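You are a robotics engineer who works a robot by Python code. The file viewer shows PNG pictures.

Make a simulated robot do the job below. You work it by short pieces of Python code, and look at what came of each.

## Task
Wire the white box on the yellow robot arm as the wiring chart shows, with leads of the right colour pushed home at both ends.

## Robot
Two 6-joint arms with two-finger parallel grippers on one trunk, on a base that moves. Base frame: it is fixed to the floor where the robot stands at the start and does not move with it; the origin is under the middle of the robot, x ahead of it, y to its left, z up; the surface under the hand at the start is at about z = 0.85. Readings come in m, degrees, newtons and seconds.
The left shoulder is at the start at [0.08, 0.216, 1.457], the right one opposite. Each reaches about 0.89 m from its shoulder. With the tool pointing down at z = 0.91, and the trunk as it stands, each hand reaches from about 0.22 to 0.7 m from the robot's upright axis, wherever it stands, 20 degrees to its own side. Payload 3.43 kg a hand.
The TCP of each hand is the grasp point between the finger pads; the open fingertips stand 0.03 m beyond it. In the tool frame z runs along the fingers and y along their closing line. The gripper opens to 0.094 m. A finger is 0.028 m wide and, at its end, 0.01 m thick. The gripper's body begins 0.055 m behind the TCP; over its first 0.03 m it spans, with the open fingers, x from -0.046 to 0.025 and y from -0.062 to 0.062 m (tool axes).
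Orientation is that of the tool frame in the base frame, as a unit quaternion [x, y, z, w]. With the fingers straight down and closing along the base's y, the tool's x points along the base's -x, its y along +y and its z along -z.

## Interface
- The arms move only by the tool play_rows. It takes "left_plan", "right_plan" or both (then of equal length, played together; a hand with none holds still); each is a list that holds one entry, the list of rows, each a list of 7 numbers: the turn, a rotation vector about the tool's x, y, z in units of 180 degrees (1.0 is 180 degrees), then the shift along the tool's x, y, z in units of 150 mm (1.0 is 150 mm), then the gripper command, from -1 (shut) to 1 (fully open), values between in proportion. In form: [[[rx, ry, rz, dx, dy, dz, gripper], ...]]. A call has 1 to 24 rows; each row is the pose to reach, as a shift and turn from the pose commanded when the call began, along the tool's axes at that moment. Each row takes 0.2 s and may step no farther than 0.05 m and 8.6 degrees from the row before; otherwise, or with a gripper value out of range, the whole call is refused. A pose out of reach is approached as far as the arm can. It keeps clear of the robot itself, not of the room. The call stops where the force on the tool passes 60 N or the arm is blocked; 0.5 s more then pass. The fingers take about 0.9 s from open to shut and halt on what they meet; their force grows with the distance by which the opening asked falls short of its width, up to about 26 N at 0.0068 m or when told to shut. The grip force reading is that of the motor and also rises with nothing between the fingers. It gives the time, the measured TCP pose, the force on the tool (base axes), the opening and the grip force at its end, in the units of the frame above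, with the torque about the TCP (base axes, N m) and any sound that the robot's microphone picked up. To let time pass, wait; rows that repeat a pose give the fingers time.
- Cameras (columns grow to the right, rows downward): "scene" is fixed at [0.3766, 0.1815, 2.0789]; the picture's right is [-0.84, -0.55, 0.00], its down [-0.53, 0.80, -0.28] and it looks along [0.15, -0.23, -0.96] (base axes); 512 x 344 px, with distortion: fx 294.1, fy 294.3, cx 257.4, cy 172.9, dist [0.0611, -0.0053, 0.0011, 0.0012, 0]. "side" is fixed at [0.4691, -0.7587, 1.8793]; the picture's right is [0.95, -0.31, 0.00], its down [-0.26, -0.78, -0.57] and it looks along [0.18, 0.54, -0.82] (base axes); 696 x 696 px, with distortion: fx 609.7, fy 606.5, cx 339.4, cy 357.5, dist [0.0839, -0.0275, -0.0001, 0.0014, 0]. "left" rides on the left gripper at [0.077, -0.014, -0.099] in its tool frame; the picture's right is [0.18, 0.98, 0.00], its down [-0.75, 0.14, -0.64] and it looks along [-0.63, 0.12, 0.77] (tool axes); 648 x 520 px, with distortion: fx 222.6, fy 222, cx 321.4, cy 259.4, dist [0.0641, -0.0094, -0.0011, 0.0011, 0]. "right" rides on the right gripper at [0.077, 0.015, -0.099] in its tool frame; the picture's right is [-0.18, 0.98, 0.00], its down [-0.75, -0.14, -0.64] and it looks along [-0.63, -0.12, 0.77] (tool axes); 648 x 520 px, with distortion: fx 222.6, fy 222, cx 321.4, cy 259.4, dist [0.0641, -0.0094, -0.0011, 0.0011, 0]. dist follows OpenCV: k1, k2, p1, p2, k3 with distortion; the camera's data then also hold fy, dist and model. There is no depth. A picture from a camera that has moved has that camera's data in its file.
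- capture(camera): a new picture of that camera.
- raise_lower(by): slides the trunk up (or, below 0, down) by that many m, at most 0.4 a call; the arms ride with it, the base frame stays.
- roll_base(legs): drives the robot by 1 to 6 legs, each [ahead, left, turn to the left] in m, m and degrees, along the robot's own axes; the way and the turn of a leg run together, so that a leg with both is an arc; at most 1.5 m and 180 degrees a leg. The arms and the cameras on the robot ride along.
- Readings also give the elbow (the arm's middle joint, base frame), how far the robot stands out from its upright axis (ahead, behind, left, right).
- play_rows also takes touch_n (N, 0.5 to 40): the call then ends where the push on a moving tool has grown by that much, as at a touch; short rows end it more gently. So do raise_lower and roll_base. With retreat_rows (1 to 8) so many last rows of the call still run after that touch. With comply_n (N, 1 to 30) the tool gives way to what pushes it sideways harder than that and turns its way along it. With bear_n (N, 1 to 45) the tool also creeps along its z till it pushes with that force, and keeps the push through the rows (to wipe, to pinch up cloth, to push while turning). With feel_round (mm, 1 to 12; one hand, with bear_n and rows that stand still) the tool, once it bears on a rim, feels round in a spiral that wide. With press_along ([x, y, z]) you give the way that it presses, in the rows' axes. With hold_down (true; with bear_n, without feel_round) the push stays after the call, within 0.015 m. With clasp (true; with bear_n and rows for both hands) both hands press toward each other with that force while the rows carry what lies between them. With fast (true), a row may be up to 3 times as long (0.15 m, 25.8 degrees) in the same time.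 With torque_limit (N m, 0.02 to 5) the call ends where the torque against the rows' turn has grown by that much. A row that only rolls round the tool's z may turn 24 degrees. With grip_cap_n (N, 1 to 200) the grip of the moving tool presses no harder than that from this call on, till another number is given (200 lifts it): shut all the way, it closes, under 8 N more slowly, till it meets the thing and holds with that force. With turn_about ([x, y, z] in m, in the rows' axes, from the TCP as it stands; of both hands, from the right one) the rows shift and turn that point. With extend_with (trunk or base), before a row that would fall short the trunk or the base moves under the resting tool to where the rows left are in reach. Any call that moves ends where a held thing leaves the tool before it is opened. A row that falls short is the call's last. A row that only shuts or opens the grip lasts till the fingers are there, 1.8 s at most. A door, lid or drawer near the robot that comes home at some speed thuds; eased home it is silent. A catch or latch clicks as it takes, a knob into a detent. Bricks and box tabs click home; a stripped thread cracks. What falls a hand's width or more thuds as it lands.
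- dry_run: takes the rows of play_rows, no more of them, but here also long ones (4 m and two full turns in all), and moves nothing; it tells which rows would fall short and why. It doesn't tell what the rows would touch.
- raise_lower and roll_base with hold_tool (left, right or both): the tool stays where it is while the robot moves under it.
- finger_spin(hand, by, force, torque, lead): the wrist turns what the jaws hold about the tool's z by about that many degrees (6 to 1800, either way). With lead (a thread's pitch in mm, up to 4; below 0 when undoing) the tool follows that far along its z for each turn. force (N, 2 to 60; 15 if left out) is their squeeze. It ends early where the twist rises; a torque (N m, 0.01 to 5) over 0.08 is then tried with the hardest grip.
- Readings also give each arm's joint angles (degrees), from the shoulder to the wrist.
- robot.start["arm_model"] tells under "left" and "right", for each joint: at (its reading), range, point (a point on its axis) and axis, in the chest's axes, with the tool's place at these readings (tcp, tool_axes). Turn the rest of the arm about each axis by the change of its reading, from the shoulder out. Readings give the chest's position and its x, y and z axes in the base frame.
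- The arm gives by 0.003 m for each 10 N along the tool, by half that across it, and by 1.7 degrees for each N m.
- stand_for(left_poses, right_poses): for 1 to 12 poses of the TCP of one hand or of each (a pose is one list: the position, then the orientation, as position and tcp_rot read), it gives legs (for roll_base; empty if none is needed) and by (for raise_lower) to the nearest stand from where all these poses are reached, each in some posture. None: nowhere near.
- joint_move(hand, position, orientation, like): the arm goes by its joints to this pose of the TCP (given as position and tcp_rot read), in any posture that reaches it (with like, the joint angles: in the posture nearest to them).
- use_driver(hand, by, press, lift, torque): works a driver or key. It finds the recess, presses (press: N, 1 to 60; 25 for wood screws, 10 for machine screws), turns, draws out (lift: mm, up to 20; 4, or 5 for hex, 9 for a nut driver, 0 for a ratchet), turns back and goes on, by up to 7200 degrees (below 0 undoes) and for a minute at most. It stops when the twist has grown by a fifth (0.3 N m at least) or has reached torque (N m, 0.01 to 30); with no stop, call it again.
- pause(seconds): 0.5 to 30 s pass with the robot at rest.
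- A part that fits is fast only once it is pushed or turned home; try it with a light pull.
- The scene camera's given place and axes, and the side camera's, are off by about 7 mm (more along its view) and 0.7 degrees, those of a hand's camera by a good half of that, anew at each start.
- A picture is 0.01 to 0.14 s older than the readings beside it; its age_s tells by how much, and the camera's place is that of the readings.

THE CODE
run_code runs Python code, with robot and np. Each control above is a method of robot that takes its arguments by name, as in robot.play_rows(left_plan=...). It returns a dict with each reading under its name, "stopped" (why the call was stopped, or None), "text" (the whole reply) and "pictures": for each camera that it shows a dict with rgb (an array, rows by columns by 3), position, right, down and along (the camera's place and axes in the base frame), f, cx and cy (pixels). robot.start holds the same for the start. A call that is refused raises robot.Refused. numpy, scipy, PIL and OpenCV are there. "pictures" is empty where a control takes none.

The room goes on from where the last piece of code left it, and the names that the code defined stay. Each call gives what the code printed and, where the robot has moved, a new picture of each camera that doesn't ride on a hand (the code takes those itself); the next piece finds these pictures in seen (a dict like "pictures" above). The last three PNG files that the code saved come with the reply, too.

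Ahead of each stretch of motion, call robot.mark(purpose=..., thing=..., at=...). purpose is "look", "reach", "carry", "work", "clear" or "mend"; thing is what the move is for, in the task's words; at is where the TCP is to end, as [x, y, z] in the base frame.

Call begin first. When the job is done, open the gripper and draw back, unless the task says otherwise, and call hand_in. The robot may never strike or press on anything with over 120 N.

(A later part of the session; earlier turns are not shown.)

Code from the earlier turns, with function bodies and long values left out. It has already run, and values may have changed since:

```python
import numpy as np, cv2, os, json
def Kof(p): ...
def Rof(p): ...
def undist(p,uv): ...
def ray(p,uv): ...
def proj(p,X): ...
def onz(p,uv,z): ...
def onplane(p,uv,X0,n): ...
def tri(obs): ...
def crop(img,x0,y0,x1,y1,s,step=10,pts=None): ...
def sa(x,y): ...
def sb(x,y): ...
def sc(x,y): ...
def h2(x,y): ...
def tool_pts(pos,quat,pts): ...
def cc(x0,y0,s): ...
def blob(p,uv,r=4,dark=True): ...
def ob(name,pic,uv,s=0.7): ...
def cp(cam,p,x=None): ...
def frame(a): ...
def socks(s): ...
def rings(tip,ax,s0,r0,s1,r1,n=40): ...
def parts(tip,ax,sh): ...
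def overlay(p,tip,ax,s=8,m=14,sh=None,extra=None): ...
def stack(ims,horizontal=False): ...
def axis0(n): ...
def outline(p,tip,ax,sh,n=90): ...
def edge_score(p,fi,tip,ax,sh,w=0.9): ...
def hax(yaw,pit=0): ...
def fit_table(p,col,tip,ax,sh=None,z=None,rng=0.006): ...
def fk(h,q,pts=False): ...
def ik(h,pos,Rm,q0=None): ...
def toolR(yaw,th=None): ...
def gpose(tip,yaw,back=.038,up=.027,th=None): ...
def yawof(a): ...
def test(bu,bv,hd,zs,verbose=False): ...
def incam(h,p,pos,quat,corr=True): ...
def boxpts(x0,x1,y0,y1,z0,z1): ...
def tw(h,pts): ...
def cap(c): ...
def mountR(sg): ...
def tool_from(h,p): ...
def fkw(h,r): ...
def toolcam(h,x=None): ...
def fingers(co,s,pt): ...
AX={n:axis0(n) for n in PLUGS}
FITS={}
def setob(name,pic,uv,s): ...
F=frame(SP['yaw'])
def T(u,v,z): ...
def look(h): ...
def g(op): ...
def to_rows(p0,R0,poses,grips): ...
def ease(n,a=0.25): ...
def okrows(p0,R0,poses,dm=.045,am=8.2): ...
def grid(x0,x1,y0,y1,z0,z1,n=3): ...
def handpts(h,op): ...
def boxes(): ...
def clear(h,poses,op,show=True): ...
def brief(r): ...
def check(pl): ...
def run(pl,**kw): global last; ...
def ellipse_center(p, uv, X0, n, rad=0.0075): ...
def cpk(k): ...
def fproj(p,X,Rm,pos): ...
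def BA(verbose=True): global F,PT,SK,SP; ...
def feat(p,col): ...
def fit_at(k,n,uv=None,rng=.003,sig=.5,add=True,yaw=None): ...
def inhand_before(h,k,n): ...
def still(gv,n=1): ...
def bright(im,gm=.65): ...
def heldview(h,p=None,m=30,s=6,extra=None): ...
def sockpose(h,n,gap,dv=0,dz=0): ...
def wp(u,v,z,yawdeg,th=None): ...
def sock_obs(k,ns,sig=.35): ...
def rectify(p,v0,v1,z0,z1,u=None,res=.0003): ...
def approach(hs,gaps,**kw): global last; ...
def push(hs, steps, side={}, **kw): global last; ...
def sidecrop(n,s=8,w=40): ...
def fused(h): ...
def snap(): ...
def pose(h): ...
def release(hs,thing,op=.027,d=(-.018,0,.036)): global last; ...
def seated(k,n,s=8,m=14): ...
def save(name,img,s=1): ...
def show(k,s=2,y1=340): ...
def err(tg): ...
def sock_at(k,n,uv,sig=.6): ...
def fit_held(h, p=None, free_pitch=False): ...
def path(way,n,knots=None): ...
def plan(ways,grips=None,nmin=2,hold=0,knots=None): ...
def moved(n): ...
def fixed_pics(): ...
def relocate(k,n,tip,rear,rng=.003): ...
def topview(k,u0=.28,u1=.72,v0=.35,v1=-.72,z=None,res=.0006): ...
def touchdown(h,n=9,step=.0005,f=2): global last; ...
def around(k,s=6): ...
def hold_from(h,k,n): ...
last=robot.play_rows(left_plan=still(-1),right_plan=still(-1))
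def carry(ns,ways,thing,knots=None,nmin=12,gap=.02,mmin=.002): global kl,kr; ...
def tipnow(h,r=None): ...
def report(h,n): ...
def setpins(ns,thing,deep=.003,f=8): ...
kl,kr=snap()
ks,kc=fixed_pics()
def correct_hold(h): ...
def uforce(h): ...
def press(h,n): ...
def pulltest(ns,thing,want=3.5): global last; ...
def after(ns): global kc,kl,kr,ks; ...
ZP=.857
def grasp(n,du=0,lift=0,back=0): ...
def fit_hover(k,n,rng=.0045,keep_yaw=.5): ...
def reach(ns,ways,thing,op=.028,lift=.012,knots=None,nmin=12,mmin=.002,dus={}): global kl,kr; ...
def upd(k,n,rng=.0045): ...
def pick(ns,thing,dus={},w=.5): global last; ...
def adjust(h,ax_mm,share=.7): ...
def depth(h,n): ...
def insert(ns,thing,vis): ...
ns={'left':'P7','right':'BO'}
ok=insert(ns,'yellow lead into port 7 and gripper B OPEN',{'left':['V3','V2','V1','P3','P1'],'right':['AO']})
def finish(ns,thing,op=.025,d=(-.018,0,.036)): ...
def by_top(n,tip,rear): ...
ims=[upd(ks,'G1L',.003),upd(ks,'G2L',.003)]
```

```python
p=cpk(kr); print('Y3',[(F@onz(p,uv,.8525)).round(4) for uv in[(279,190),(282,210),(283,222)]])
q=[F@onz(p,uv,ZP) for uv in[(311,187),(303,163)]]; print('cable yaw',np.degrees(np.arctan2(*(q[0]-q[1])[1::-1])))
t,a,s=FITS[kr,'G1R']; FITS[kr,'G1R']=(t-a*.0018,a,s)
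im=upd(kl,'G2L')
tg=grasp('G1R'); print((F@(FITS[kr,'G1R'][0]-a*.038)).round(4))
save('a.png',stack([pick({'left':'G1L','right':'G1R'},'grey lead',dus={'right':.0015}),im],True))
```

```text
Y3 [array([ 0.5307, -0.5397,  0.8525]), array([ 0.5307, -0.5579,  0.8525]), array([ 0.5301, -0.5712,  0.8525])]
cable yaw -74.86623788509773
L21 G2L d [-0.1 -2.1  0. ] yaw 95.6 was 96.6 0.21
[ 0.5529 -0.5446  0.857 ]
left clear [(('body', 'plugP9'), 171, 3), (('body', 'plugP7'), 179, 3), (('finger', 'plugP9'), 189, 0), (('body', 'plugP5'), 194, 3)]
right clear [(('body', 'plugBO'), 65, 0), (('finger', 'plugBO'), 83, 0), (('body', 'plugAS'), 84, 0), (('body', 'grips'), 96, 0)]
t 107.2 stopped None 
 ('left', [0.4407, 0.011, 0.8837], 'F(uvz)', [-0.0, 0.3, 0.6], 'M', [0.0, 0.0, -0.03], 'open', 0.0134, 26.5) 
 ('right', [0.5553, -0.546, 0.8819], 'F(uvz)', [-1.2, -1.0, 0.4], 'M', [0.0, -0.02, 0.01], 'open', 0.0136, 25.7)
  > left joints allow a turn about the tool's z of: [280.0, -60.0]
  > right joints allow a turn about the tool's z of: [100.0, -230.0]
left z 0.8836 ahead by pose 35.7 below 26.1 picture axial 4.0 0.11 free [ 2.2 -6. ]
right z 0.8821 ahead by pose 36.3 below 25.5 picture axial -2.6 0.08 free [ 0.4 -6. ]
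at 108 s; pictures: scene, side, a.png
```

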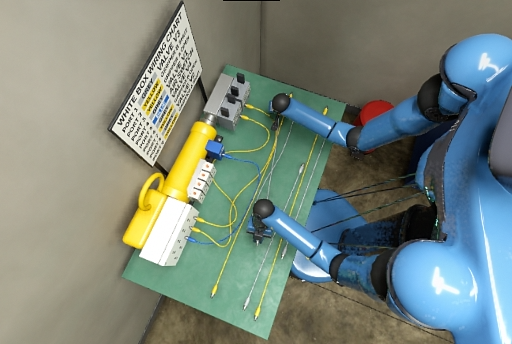

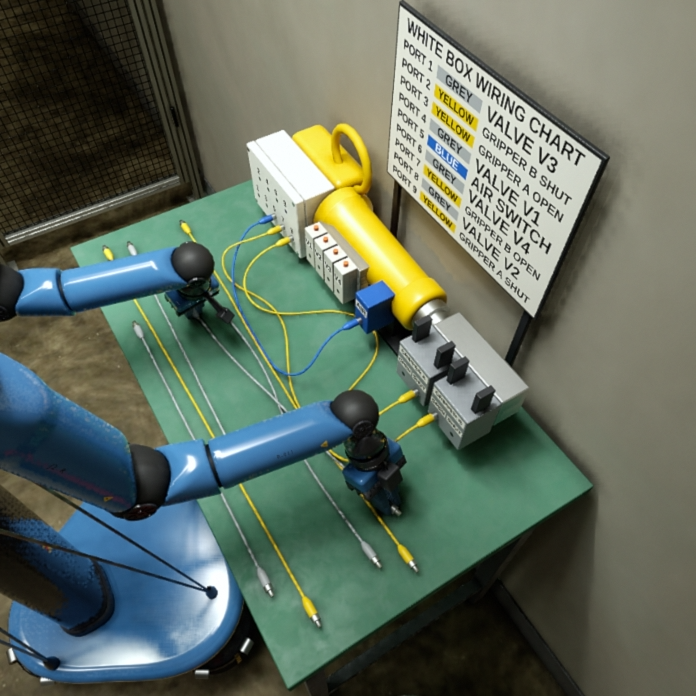

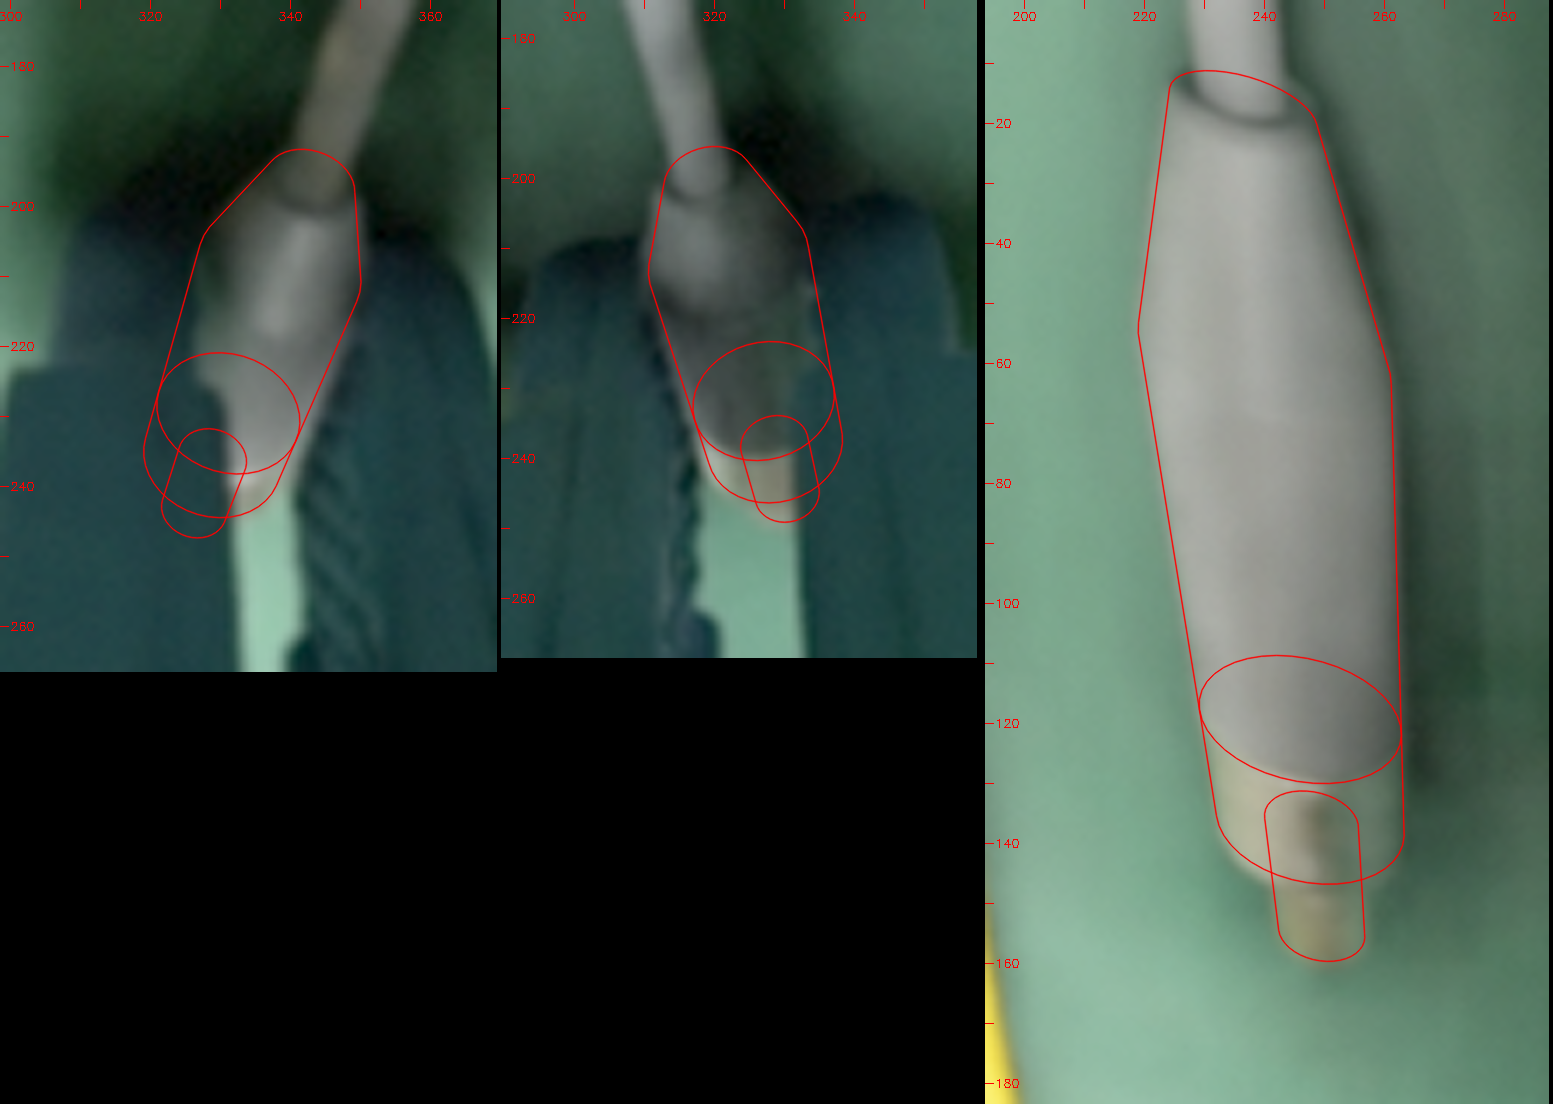

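```python
adjust('right',-.8)
carry({'left':'P1','right':'V3'},{'left':[wp(.443,.005,.93,97),wp(.55,.205,1.01,75),wp(.605,.205,.99,25)],'right':[wp(.543,-.538,.93,-77),wp(.565,-.315,1.02,-68),wp(.605,-.15,1.0,-22)]},'grey lead',knots=[.12,.53,.84,1],nmin=22)
```

```text
left clear [(('finger', 'box'), 32, 23), (('body', 'box'), 43, 23), (('finger', 'plugP5'), 56, 23), (('body', 'plugP5'), 83, 23)]
right clear [(('finger', 'valves'), 31, 23), (('body', 'valves'), 54, 23), (('finger', 'plugAIR'), 61, 15), (('body', 'plugBO'), 67, 0)]
rows 24 dry: every row is in reach
t 112.9 stopped None 
 ('left', [0.6416, 0.1976, 0.951], 'F(uvz)', [-0.3, -0.2, 0.0], 'M', [0.01, -0.01, 0.0], 'open', 0.0134, 26.0) 
 ('right', [0.6411, -0.1177, 0.9638], 'F(uvz)', [0.7, 0.5, 0.0], 'M', [-0.01, 0.0, -0.02], 'open', 0.0136, 26.1)
  > left joints allow a turn about the tool's z of: [150.0, -190.0]
  > right joints allow a turn about the tool's z of: [130.0, -200.0]
left err mm [ 0.  0. -1.] deg [-0.44  0.37 -0.24]
right err mm [-1.2 -0.2 -2.6] deg [ 0.33  0.04 -0.47]
left slip [2.6 0. ] [ 3. -3.]
right slip [1.8 0. ] [ 2.2 -3.5]
at 113 s; pictures: scene, side, a.png, b.png
```

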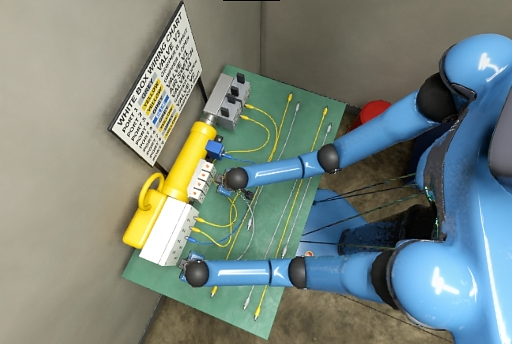

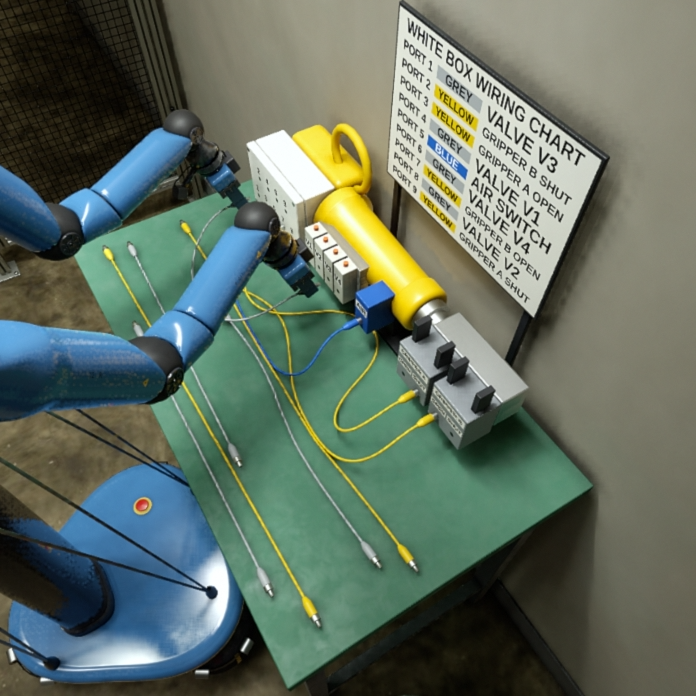

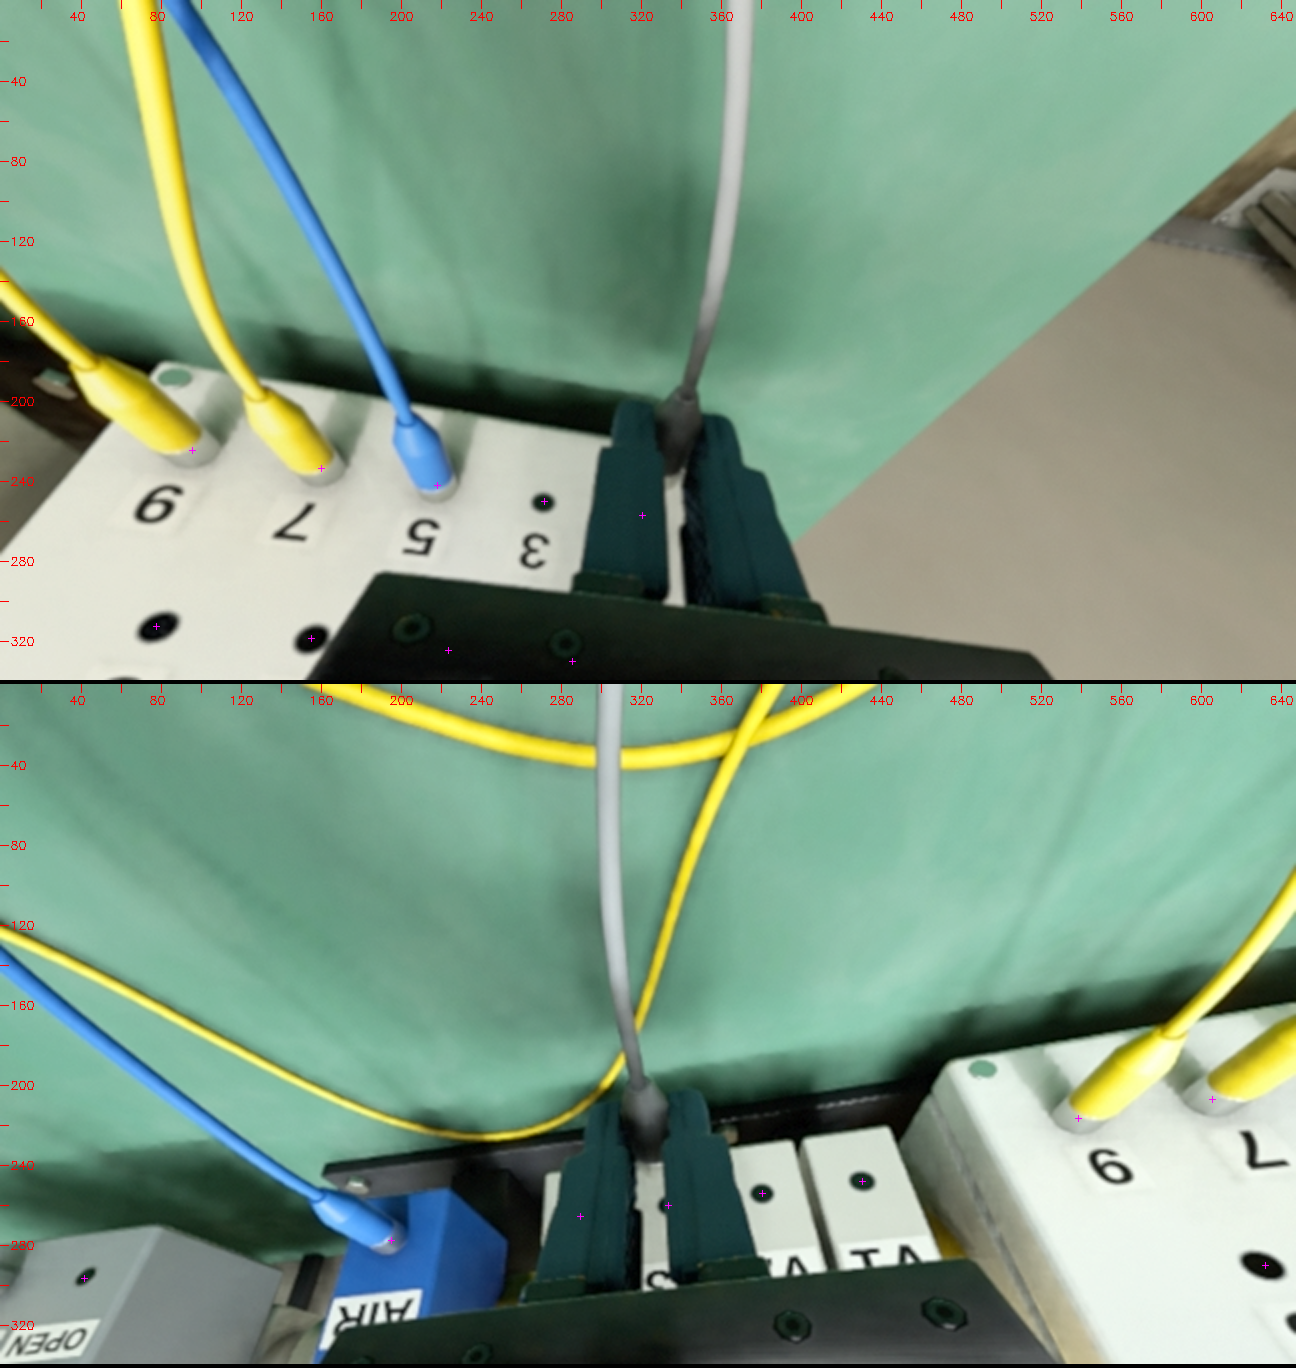

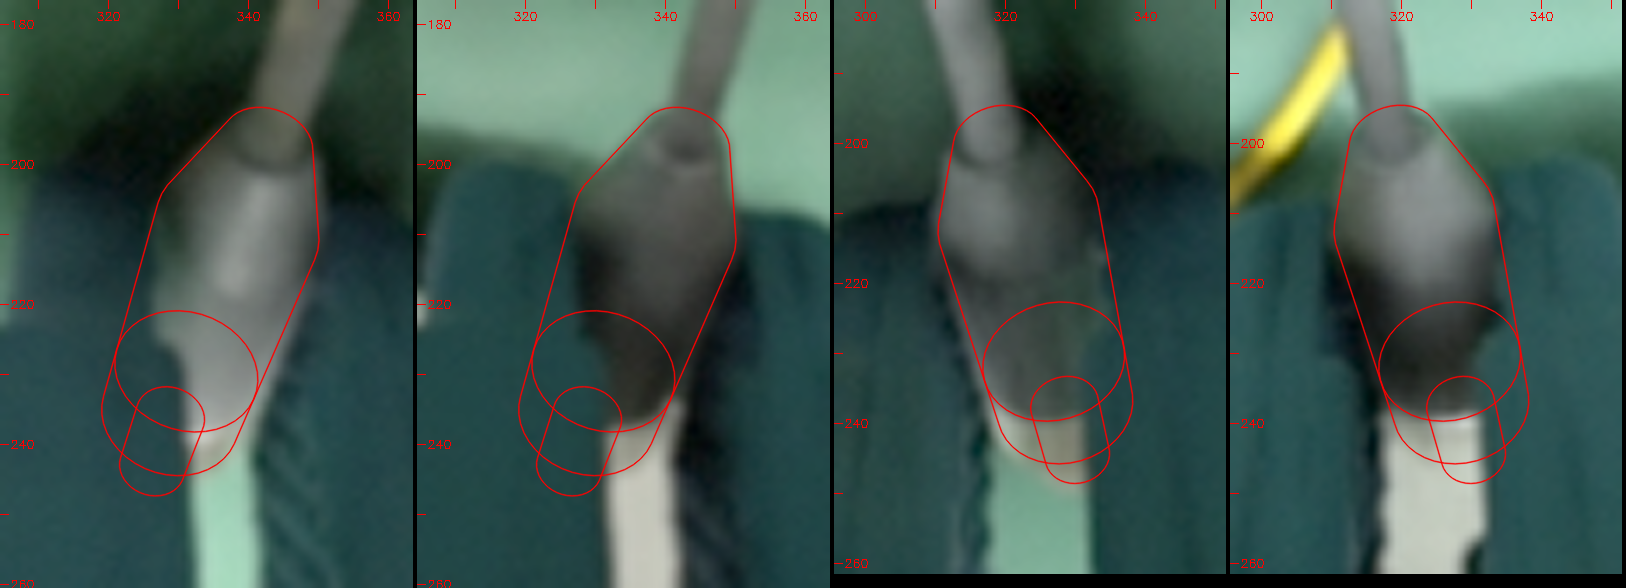

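```python
adjust('left',-.8); adjust('right',-.8)
ns={'left':'P1','right':'V3'}
ok=insert(ns,'grey lead into port 1 and valve V3',{'left':['P3','P8'],'right':['V1','V2','P8']}); print(ok)
if ok: finish(ns,'grey lead')
```

```text
L22 P3 dv,dz [-0.2  0.7] r 4.2
L22 P8 dv,dz [0.6 0.2] r 4.3
R22 V1 dv,dz [-0.2 -0.1] r 4.3
R22 V2 dv,dz [-0.1 -0.2] r 4.3
R22 P8 dv,dz [-0.7  0. ] r 4.4
left P1 tip-socket mm [-21.3   0.5  -1.6]
right V3 tip-socket mm [-21.8  -0.1  -2.7]
t 115.8 stopped None 
 ('left', [0.6637, 0.1974, 0.9512], 'F(uvz)', [-3.1, -0.2, -2.1], 'M', [-0.05, 0.11, 0.02], 'open', 0.0134, 25.5) 
 ('right', [0.6649, -0.1177, 0.9663], 'F(uvz)', [-4.4, -0.6, -1.9], 'M', [-0.01, 0.13, -0.02], 'open', 0.0136, 25.9)
  > left joints allow a turn about the tool's z of: [150.0, -190.0]
  > right joints allow a turn about the tool's z of: [130.0, -200.0]
left P1 tip-socket mm [ 1.2  0.2 -1.2]
right V3 tip-socket mm [ 2.3 -0.6 -0.2]
t 119.7 stopped stopped in row 17 (left hand): the force on the tool changed by as much as was asked; the commanded pose now lies on the row's line, as far along as the tool got 
 ('left', [0.673, 0.1975, 0.9512], 'F(uvz)', [-6.5, 1.5, 1.9], 'M', [0.01, 0.1, 0.03], 'open', 0.0134, 26.3) 
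 ('right', [0.6653, -0.117, 0.9661], 'F(uvz)', [-2.0, -0.7, -0.8], 'M', [-0.04, 0.07, 0.01], 'open', 0.0136, 25.6)
  > left joints allow a turn about the tool's z of: [150.0, -190.0]
  > heard: snap
  > stopped in row 17 (left hand): the force on the tool changed by as much as was asked; the commanded pose now lies on the row's line, as far along as the tool got
left P1 tip-socket mm [10.3  0.2 -0.9]
t 123.2 stopped stopped in row 15 (right hand): the force on the tool changed by as much as was asked; the commanded pose now lies on the row's line, as far along as the tool got 
 ('left', [0.6728, 0.1975, 0.951], 'F(uvz)', [-6.1, 0.8, 0.4], 'M', [0.04, 0.08, 0.0], 'open', 0.0134, 26.4) 
 ('right', [0.6709, -0.1164, 0.9662], 'F(uvz)', [-3.8, -0.4, 0.2], 'M', [-0.04, 0.11, -0.01], 'open', 0.0136, 26.3)
  > right joints allow a turn about the tool's z of: [130.0, -200.0]
  > heard: snap
  > stopped in row 15 (right hand): the force on the tool changed by as much as was asked; the commanded pose now lies on the row's line, as far along as the tool got
right V3 tip-socket mm [ 8.4  0.6 -1. ]
True
t 124.5 stopped None 
 ('left', [0.6717, 0.1968, 0.95], 'F(uvz)', [6.9, 1.4, -0.1], 'M', [0.07, -0.16, 0.05], 'open', 0.0134, 25.7) 
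 ('right', [0.6706, -0.1164, 0.9658], 'F(uvz)', [2.4, -1.1, 3.1], 'M', [-0.03, -0.07, -0.03], 'open', 0.0136, 26.6)
  > left joints allow a turn about the tool's z of: [150.0, -190.0]
  > right joints allow a turn about the tool's z of: [130.0, -200.0]
left came back 0.6 mm at 6.9 N
right came back 0.5 mm at 2.4 N
t 127.2 stopped None 
 ('left', [0.6501, 0.1959, 0.9859], 'F(uvz)', [-0.8, -0.0, 0.2], 'M', [0.02, 0.0, -0.03], 'open', 0.0253, 0.0) 
 ('right', [0.6526, -0.1171, 0.9999], 'F(uvz)', [-0.2, -0.4, -0.4], 'M', [0.01, 0.01, -0.04], 'open', 0.0256, 0.1)
  > left joints allow a turn about the tool's z of: [150.0, -190.0]
  > right joints allow a turn about the tool's z of: [140.0, -200.0]
at 127 s; pictures: scene, side, a.png, b.png, c.png
```

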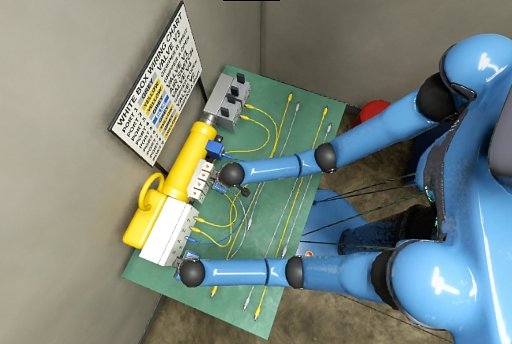

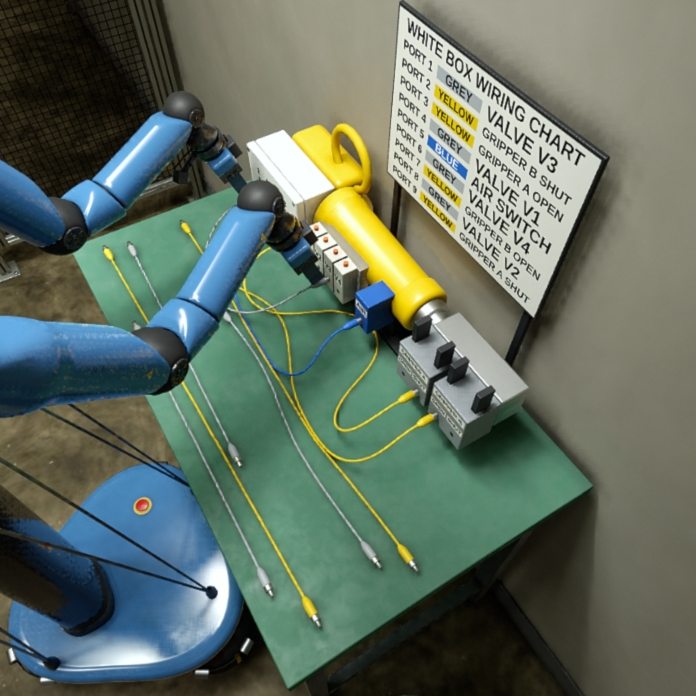

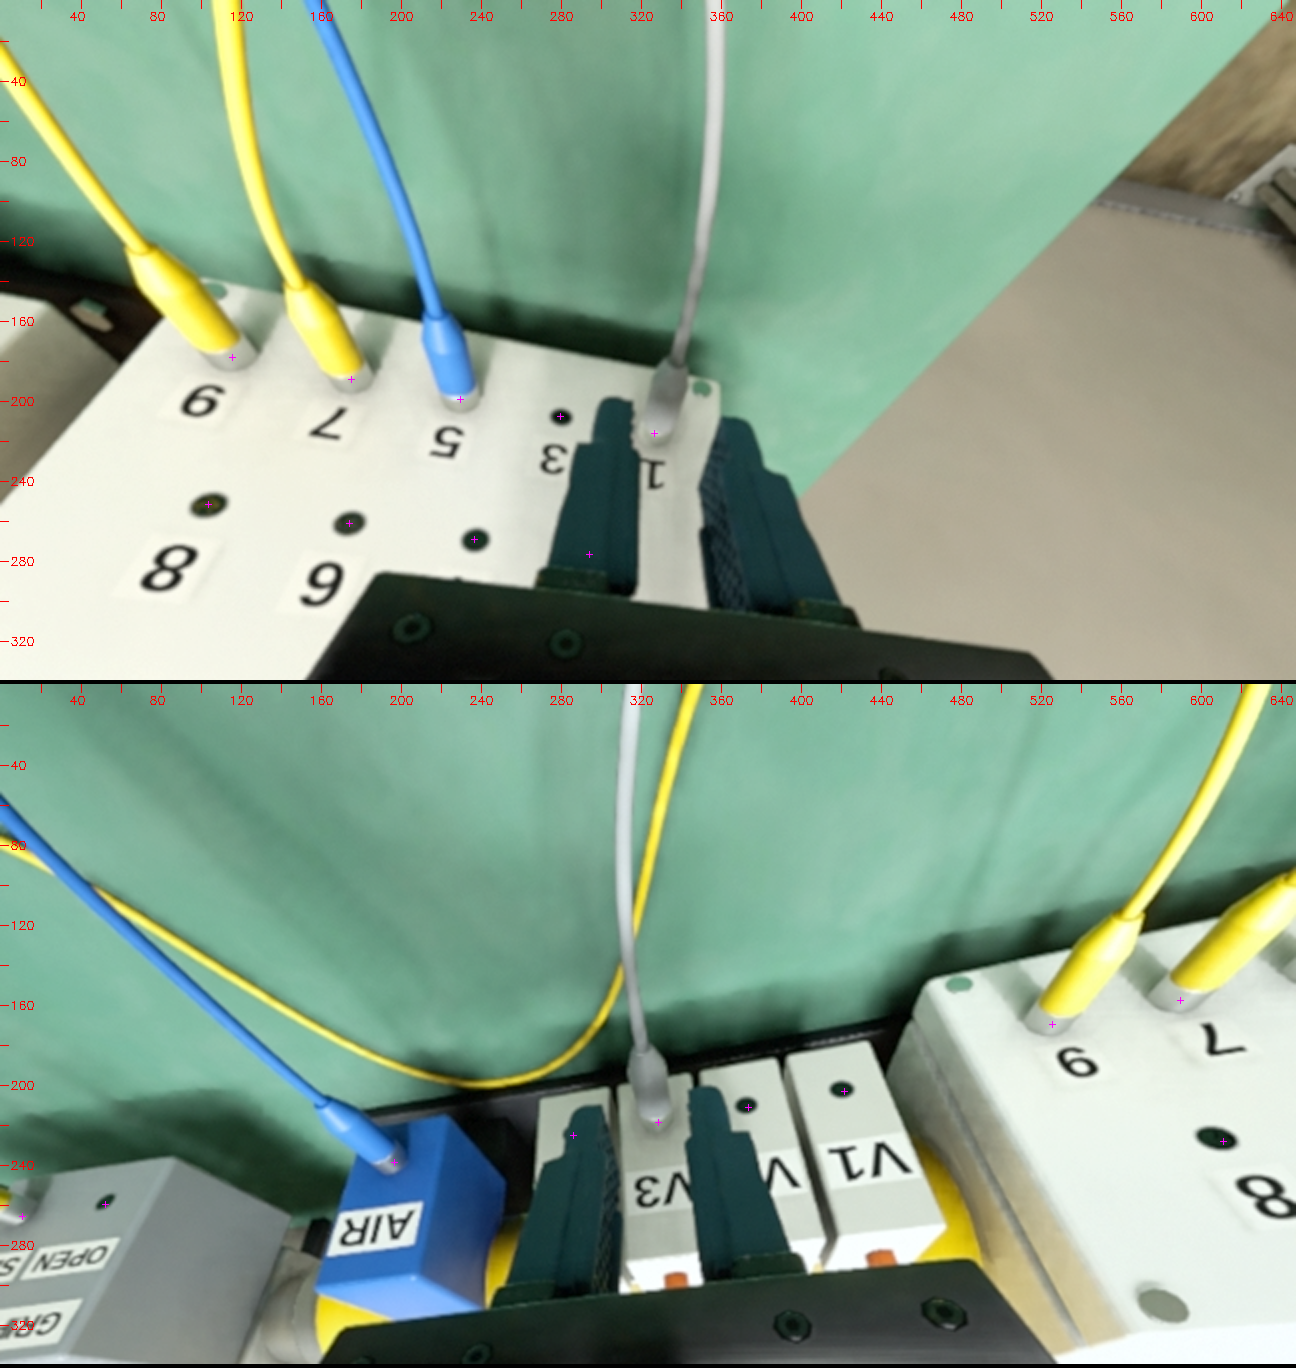

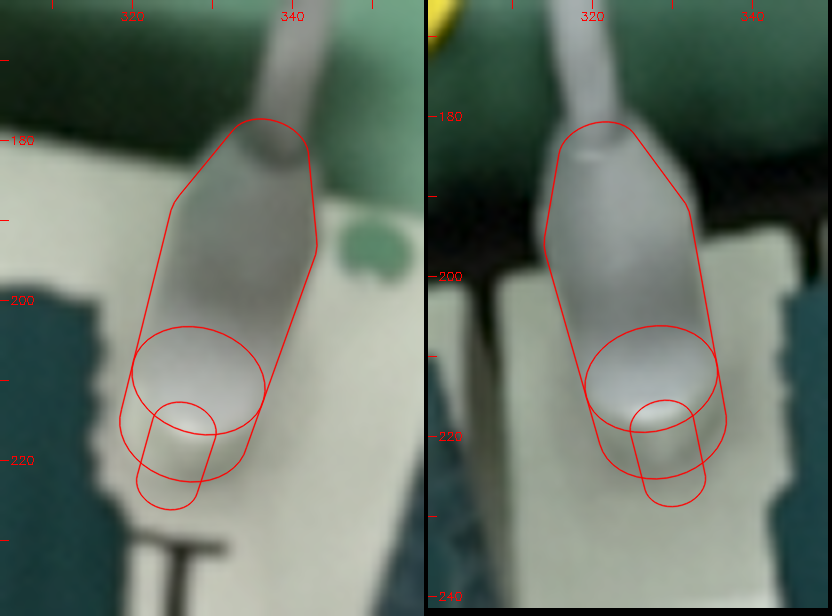

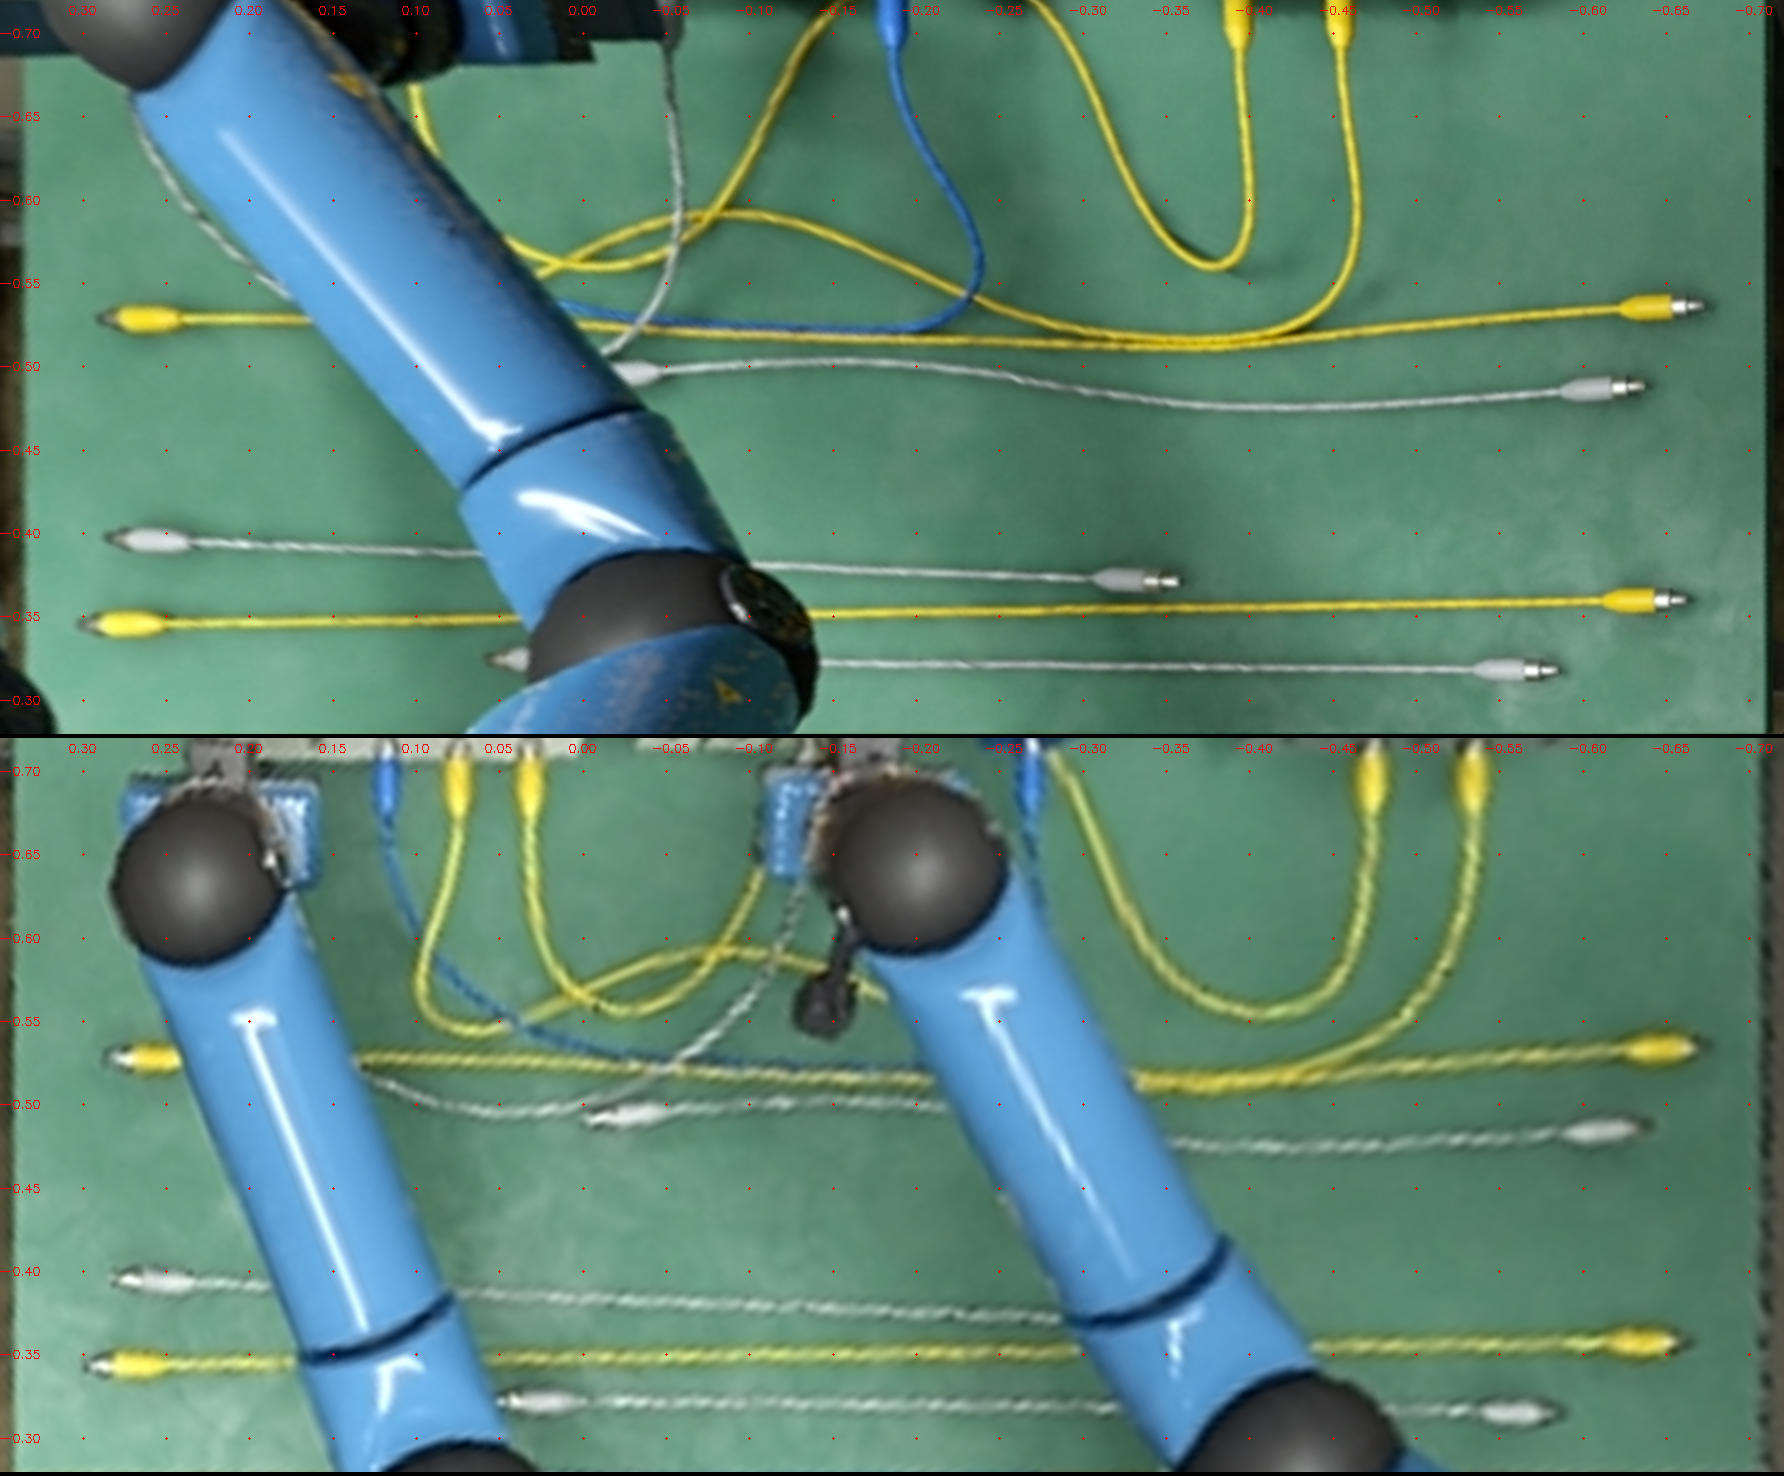

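```python
AX['G2R']=hax(SP['yaw']+np.radians(-85))
hr=grasp('G2R',0,.012); wl=wp(.485,-.095,.945,95)
pl=plan({'left':[wp(.56,.05,1.01,50),wl],'right':[wp(.56,-.40,1.02,-45),grasp('G2R',0,.06,.015),hr]},{'left':(g(.026),0,.5),'right':(g(.026),0,.5)},nmin=20); m=check(pl)
if m>.002:
    robot.mark(purpose='reach',thing='grey lead',at=list(hr[0])); run(pl)
    kl,kr=snap(); err({'left':wl,'right':hr})
    save('a.png',stack([show(kl),show(kr)])); save('b.png',stack([fit_hover(kr,'G2R'),fit_hover(kl,'G2L')],True))
```

```text
left clear [(('finger', 'box'), 25, 0), (('finger', 'plugP1'), 25, 0), (('finger', 'plugP5'), 46, 2), (('body', 'box'), 46, 0)]
right clear [(('finger', 'plugV3'), 22, 0), (('finger', 'valves'), 23, 0), (('finger', 'plugAIR'), 45, 3), (('finger', 'air'), 47, 2)]
rows 20 dry: every row is in reach
t 131.7 stopped None 
 ('left', [0.4838, -0.0946, 0.9455], 'F(uvz)', [-0.7, 0.1, -0.2], 'M', [-0.01, 0.0, -0.01], 'open', 0.0253, 0.0) 
 ('right', [0.4863, -0.6017, 0.8939], 'F(uvz)', [0.4, -0.1, 0.2], 'M', [-0.01, -0.02, -0.01], 'open', 0.0256, 0.0)
  > left joints allow a turn about the tool's z of: [290.0, -50.0]
  > right joints allow a turn about the tool's z of: [100.0, -230.0]
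left err mm [-1.   0.1  0.3] deg [-0.04  0.07  0.13]
right err mm [ 1.5  0.7 -1.4] deg [-0.36  0.4  -0.09]
R25 G2R d [-0.4  3.9  0. ] yaw -83.8 was -85.0 0.14
L25 G2L d [0.1 1.3 0. ] yaw 92.5 was 95.6 0.15
at 132 s; pictures: scene, side, a.png, b.png
```

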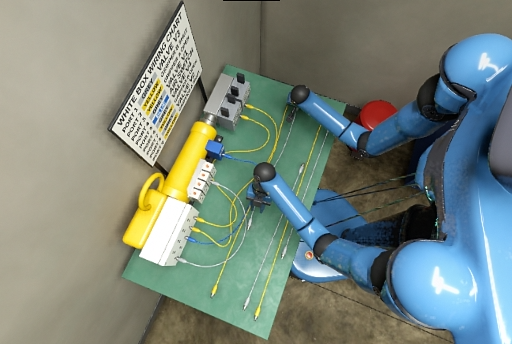

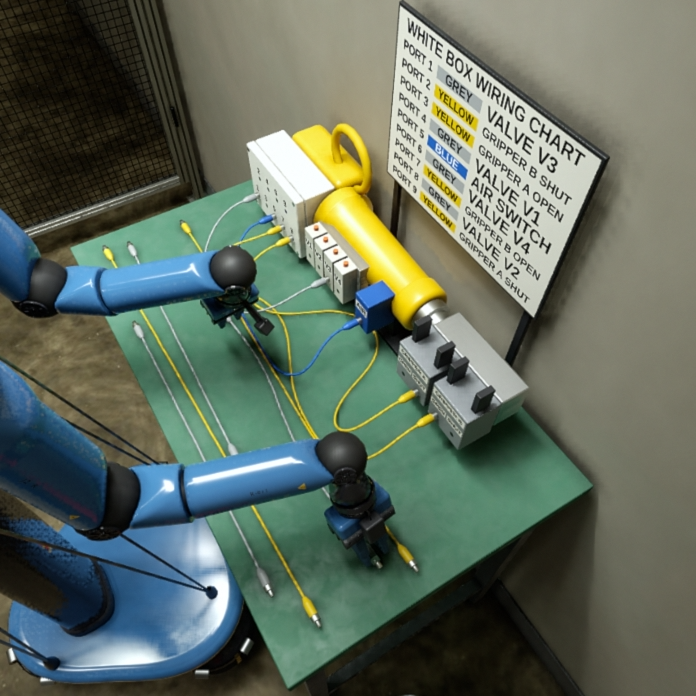

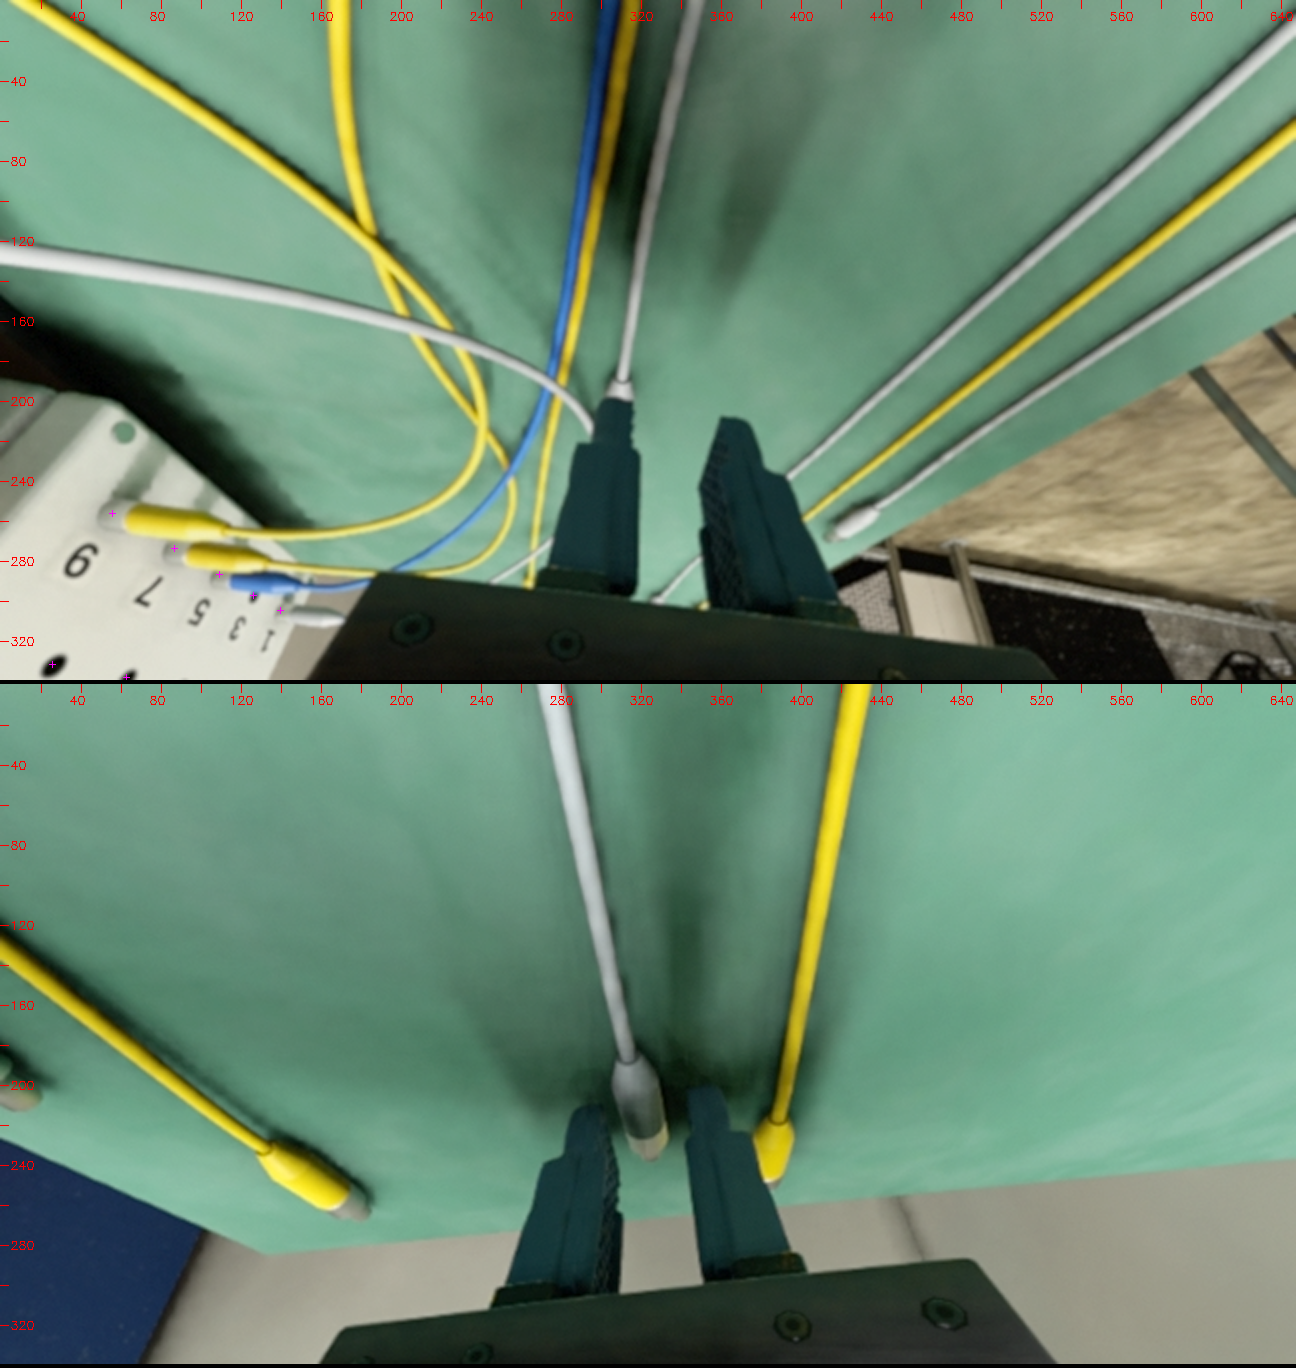

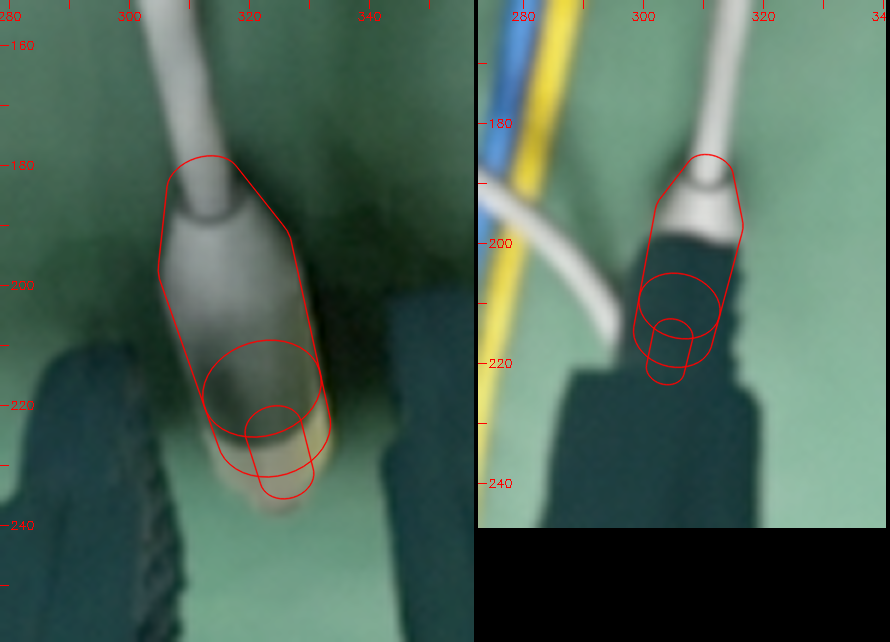

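```python
def nudge(k,n,dy=0,dx=0):
    t,a,s=FITS[k,n]; p=cpk(k); c=t-a*.03; c2=onz(p,proj(p,c)[0]+[dx,dy],ZP); FITS[k,n]=(t+c2-c,a,s); print('nudged',(F@(c2-c)*1000).round(1))
nudge(kr,'G2R',2.2,.6)
upd(kr,'Y4R')
im=pick({'right':'G2R'},'grey lead')
tg=wp(.415,-.665,.905,-96)
pl=plan({'right':[wp(.475,-.606,.899,-87),tg]},nmin=10); m=check(pl)
if last['right_opening']>.012 and m>.002:
    robot.mark(purpose='work',thing='grey lead, drawn clear of its neighbour',at=list(tg[0])); run(pl)
kl,kr=snap(); ks,kc=fixed_pics()
save('a.png',stack([show(kl),stack([im,heldview('right',m=20,s=7)],True)])); save('b.png',stack([topview(ks),topview(kc)]))
```

```text
nudged [ 0.2 -2.1  0. ]
R25 Y4R d [-3.6 -1.9 -1.9] yaw -90.7 was -89.1 0.35
right clear [(('body', 'plugBO'), 140, 3), (('cam', 'plugBO'), 149, 0), (('cam', 'plugAS'), 149, 0), (('finger', 'plugBO'), 163, 0)]
t 133.3 stopped None 
 ('left', [0.4843, -0.0943, 0.9459], 'F(uvz)', [-0.5, -0.2, 0.2], 'M', [0.01, 0.02, -0.02], 'open', 0.0253, 0.1) 
 ('right', [0.4839, -0.6015, 0.8842], 'F(uvz)', [0.9, 0.7, 1.3], 'M', [0.02, -0.06, -0.02], 'open', 0.013, 25.8)
  > right joints allow a turn about the tool's z of: [100.0, -230.0]
right z 0.8836 ahead by pose 36.1 below 26.0 picture axial -2.2 0.05 free [-1.8  6. ]
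right clear [(('body', 'plugBO'), 142, 0), (('cam', 'plugBO'), 150, 0), (('cam', 'plugAS'), 150, 0), (('body', 'plugAS'), 168, 0)]
rows 10 dry: every row is in reach
t 135.6 stopped None 
 ('left', [0.4843, -0.0945, 0.946], 'F(uvz)', [-0.2, -0.3, -0.6], 'M', [-0.01, -0.03, -0.01], 'open', 0.0253, 0.1) 
 ('right', [0.4145, -0.6654, 0.9029], 'F(uvz)', [-0.2, 0.3, -0.4], 'M', [0.0, -0.01, 0.03], 'open', 0.013, 25.9)
  > right joints allow a turn about the tool's z of: [110.0, -230.0]
at 136 s; pictures: scene, side, a.png, b.png
```

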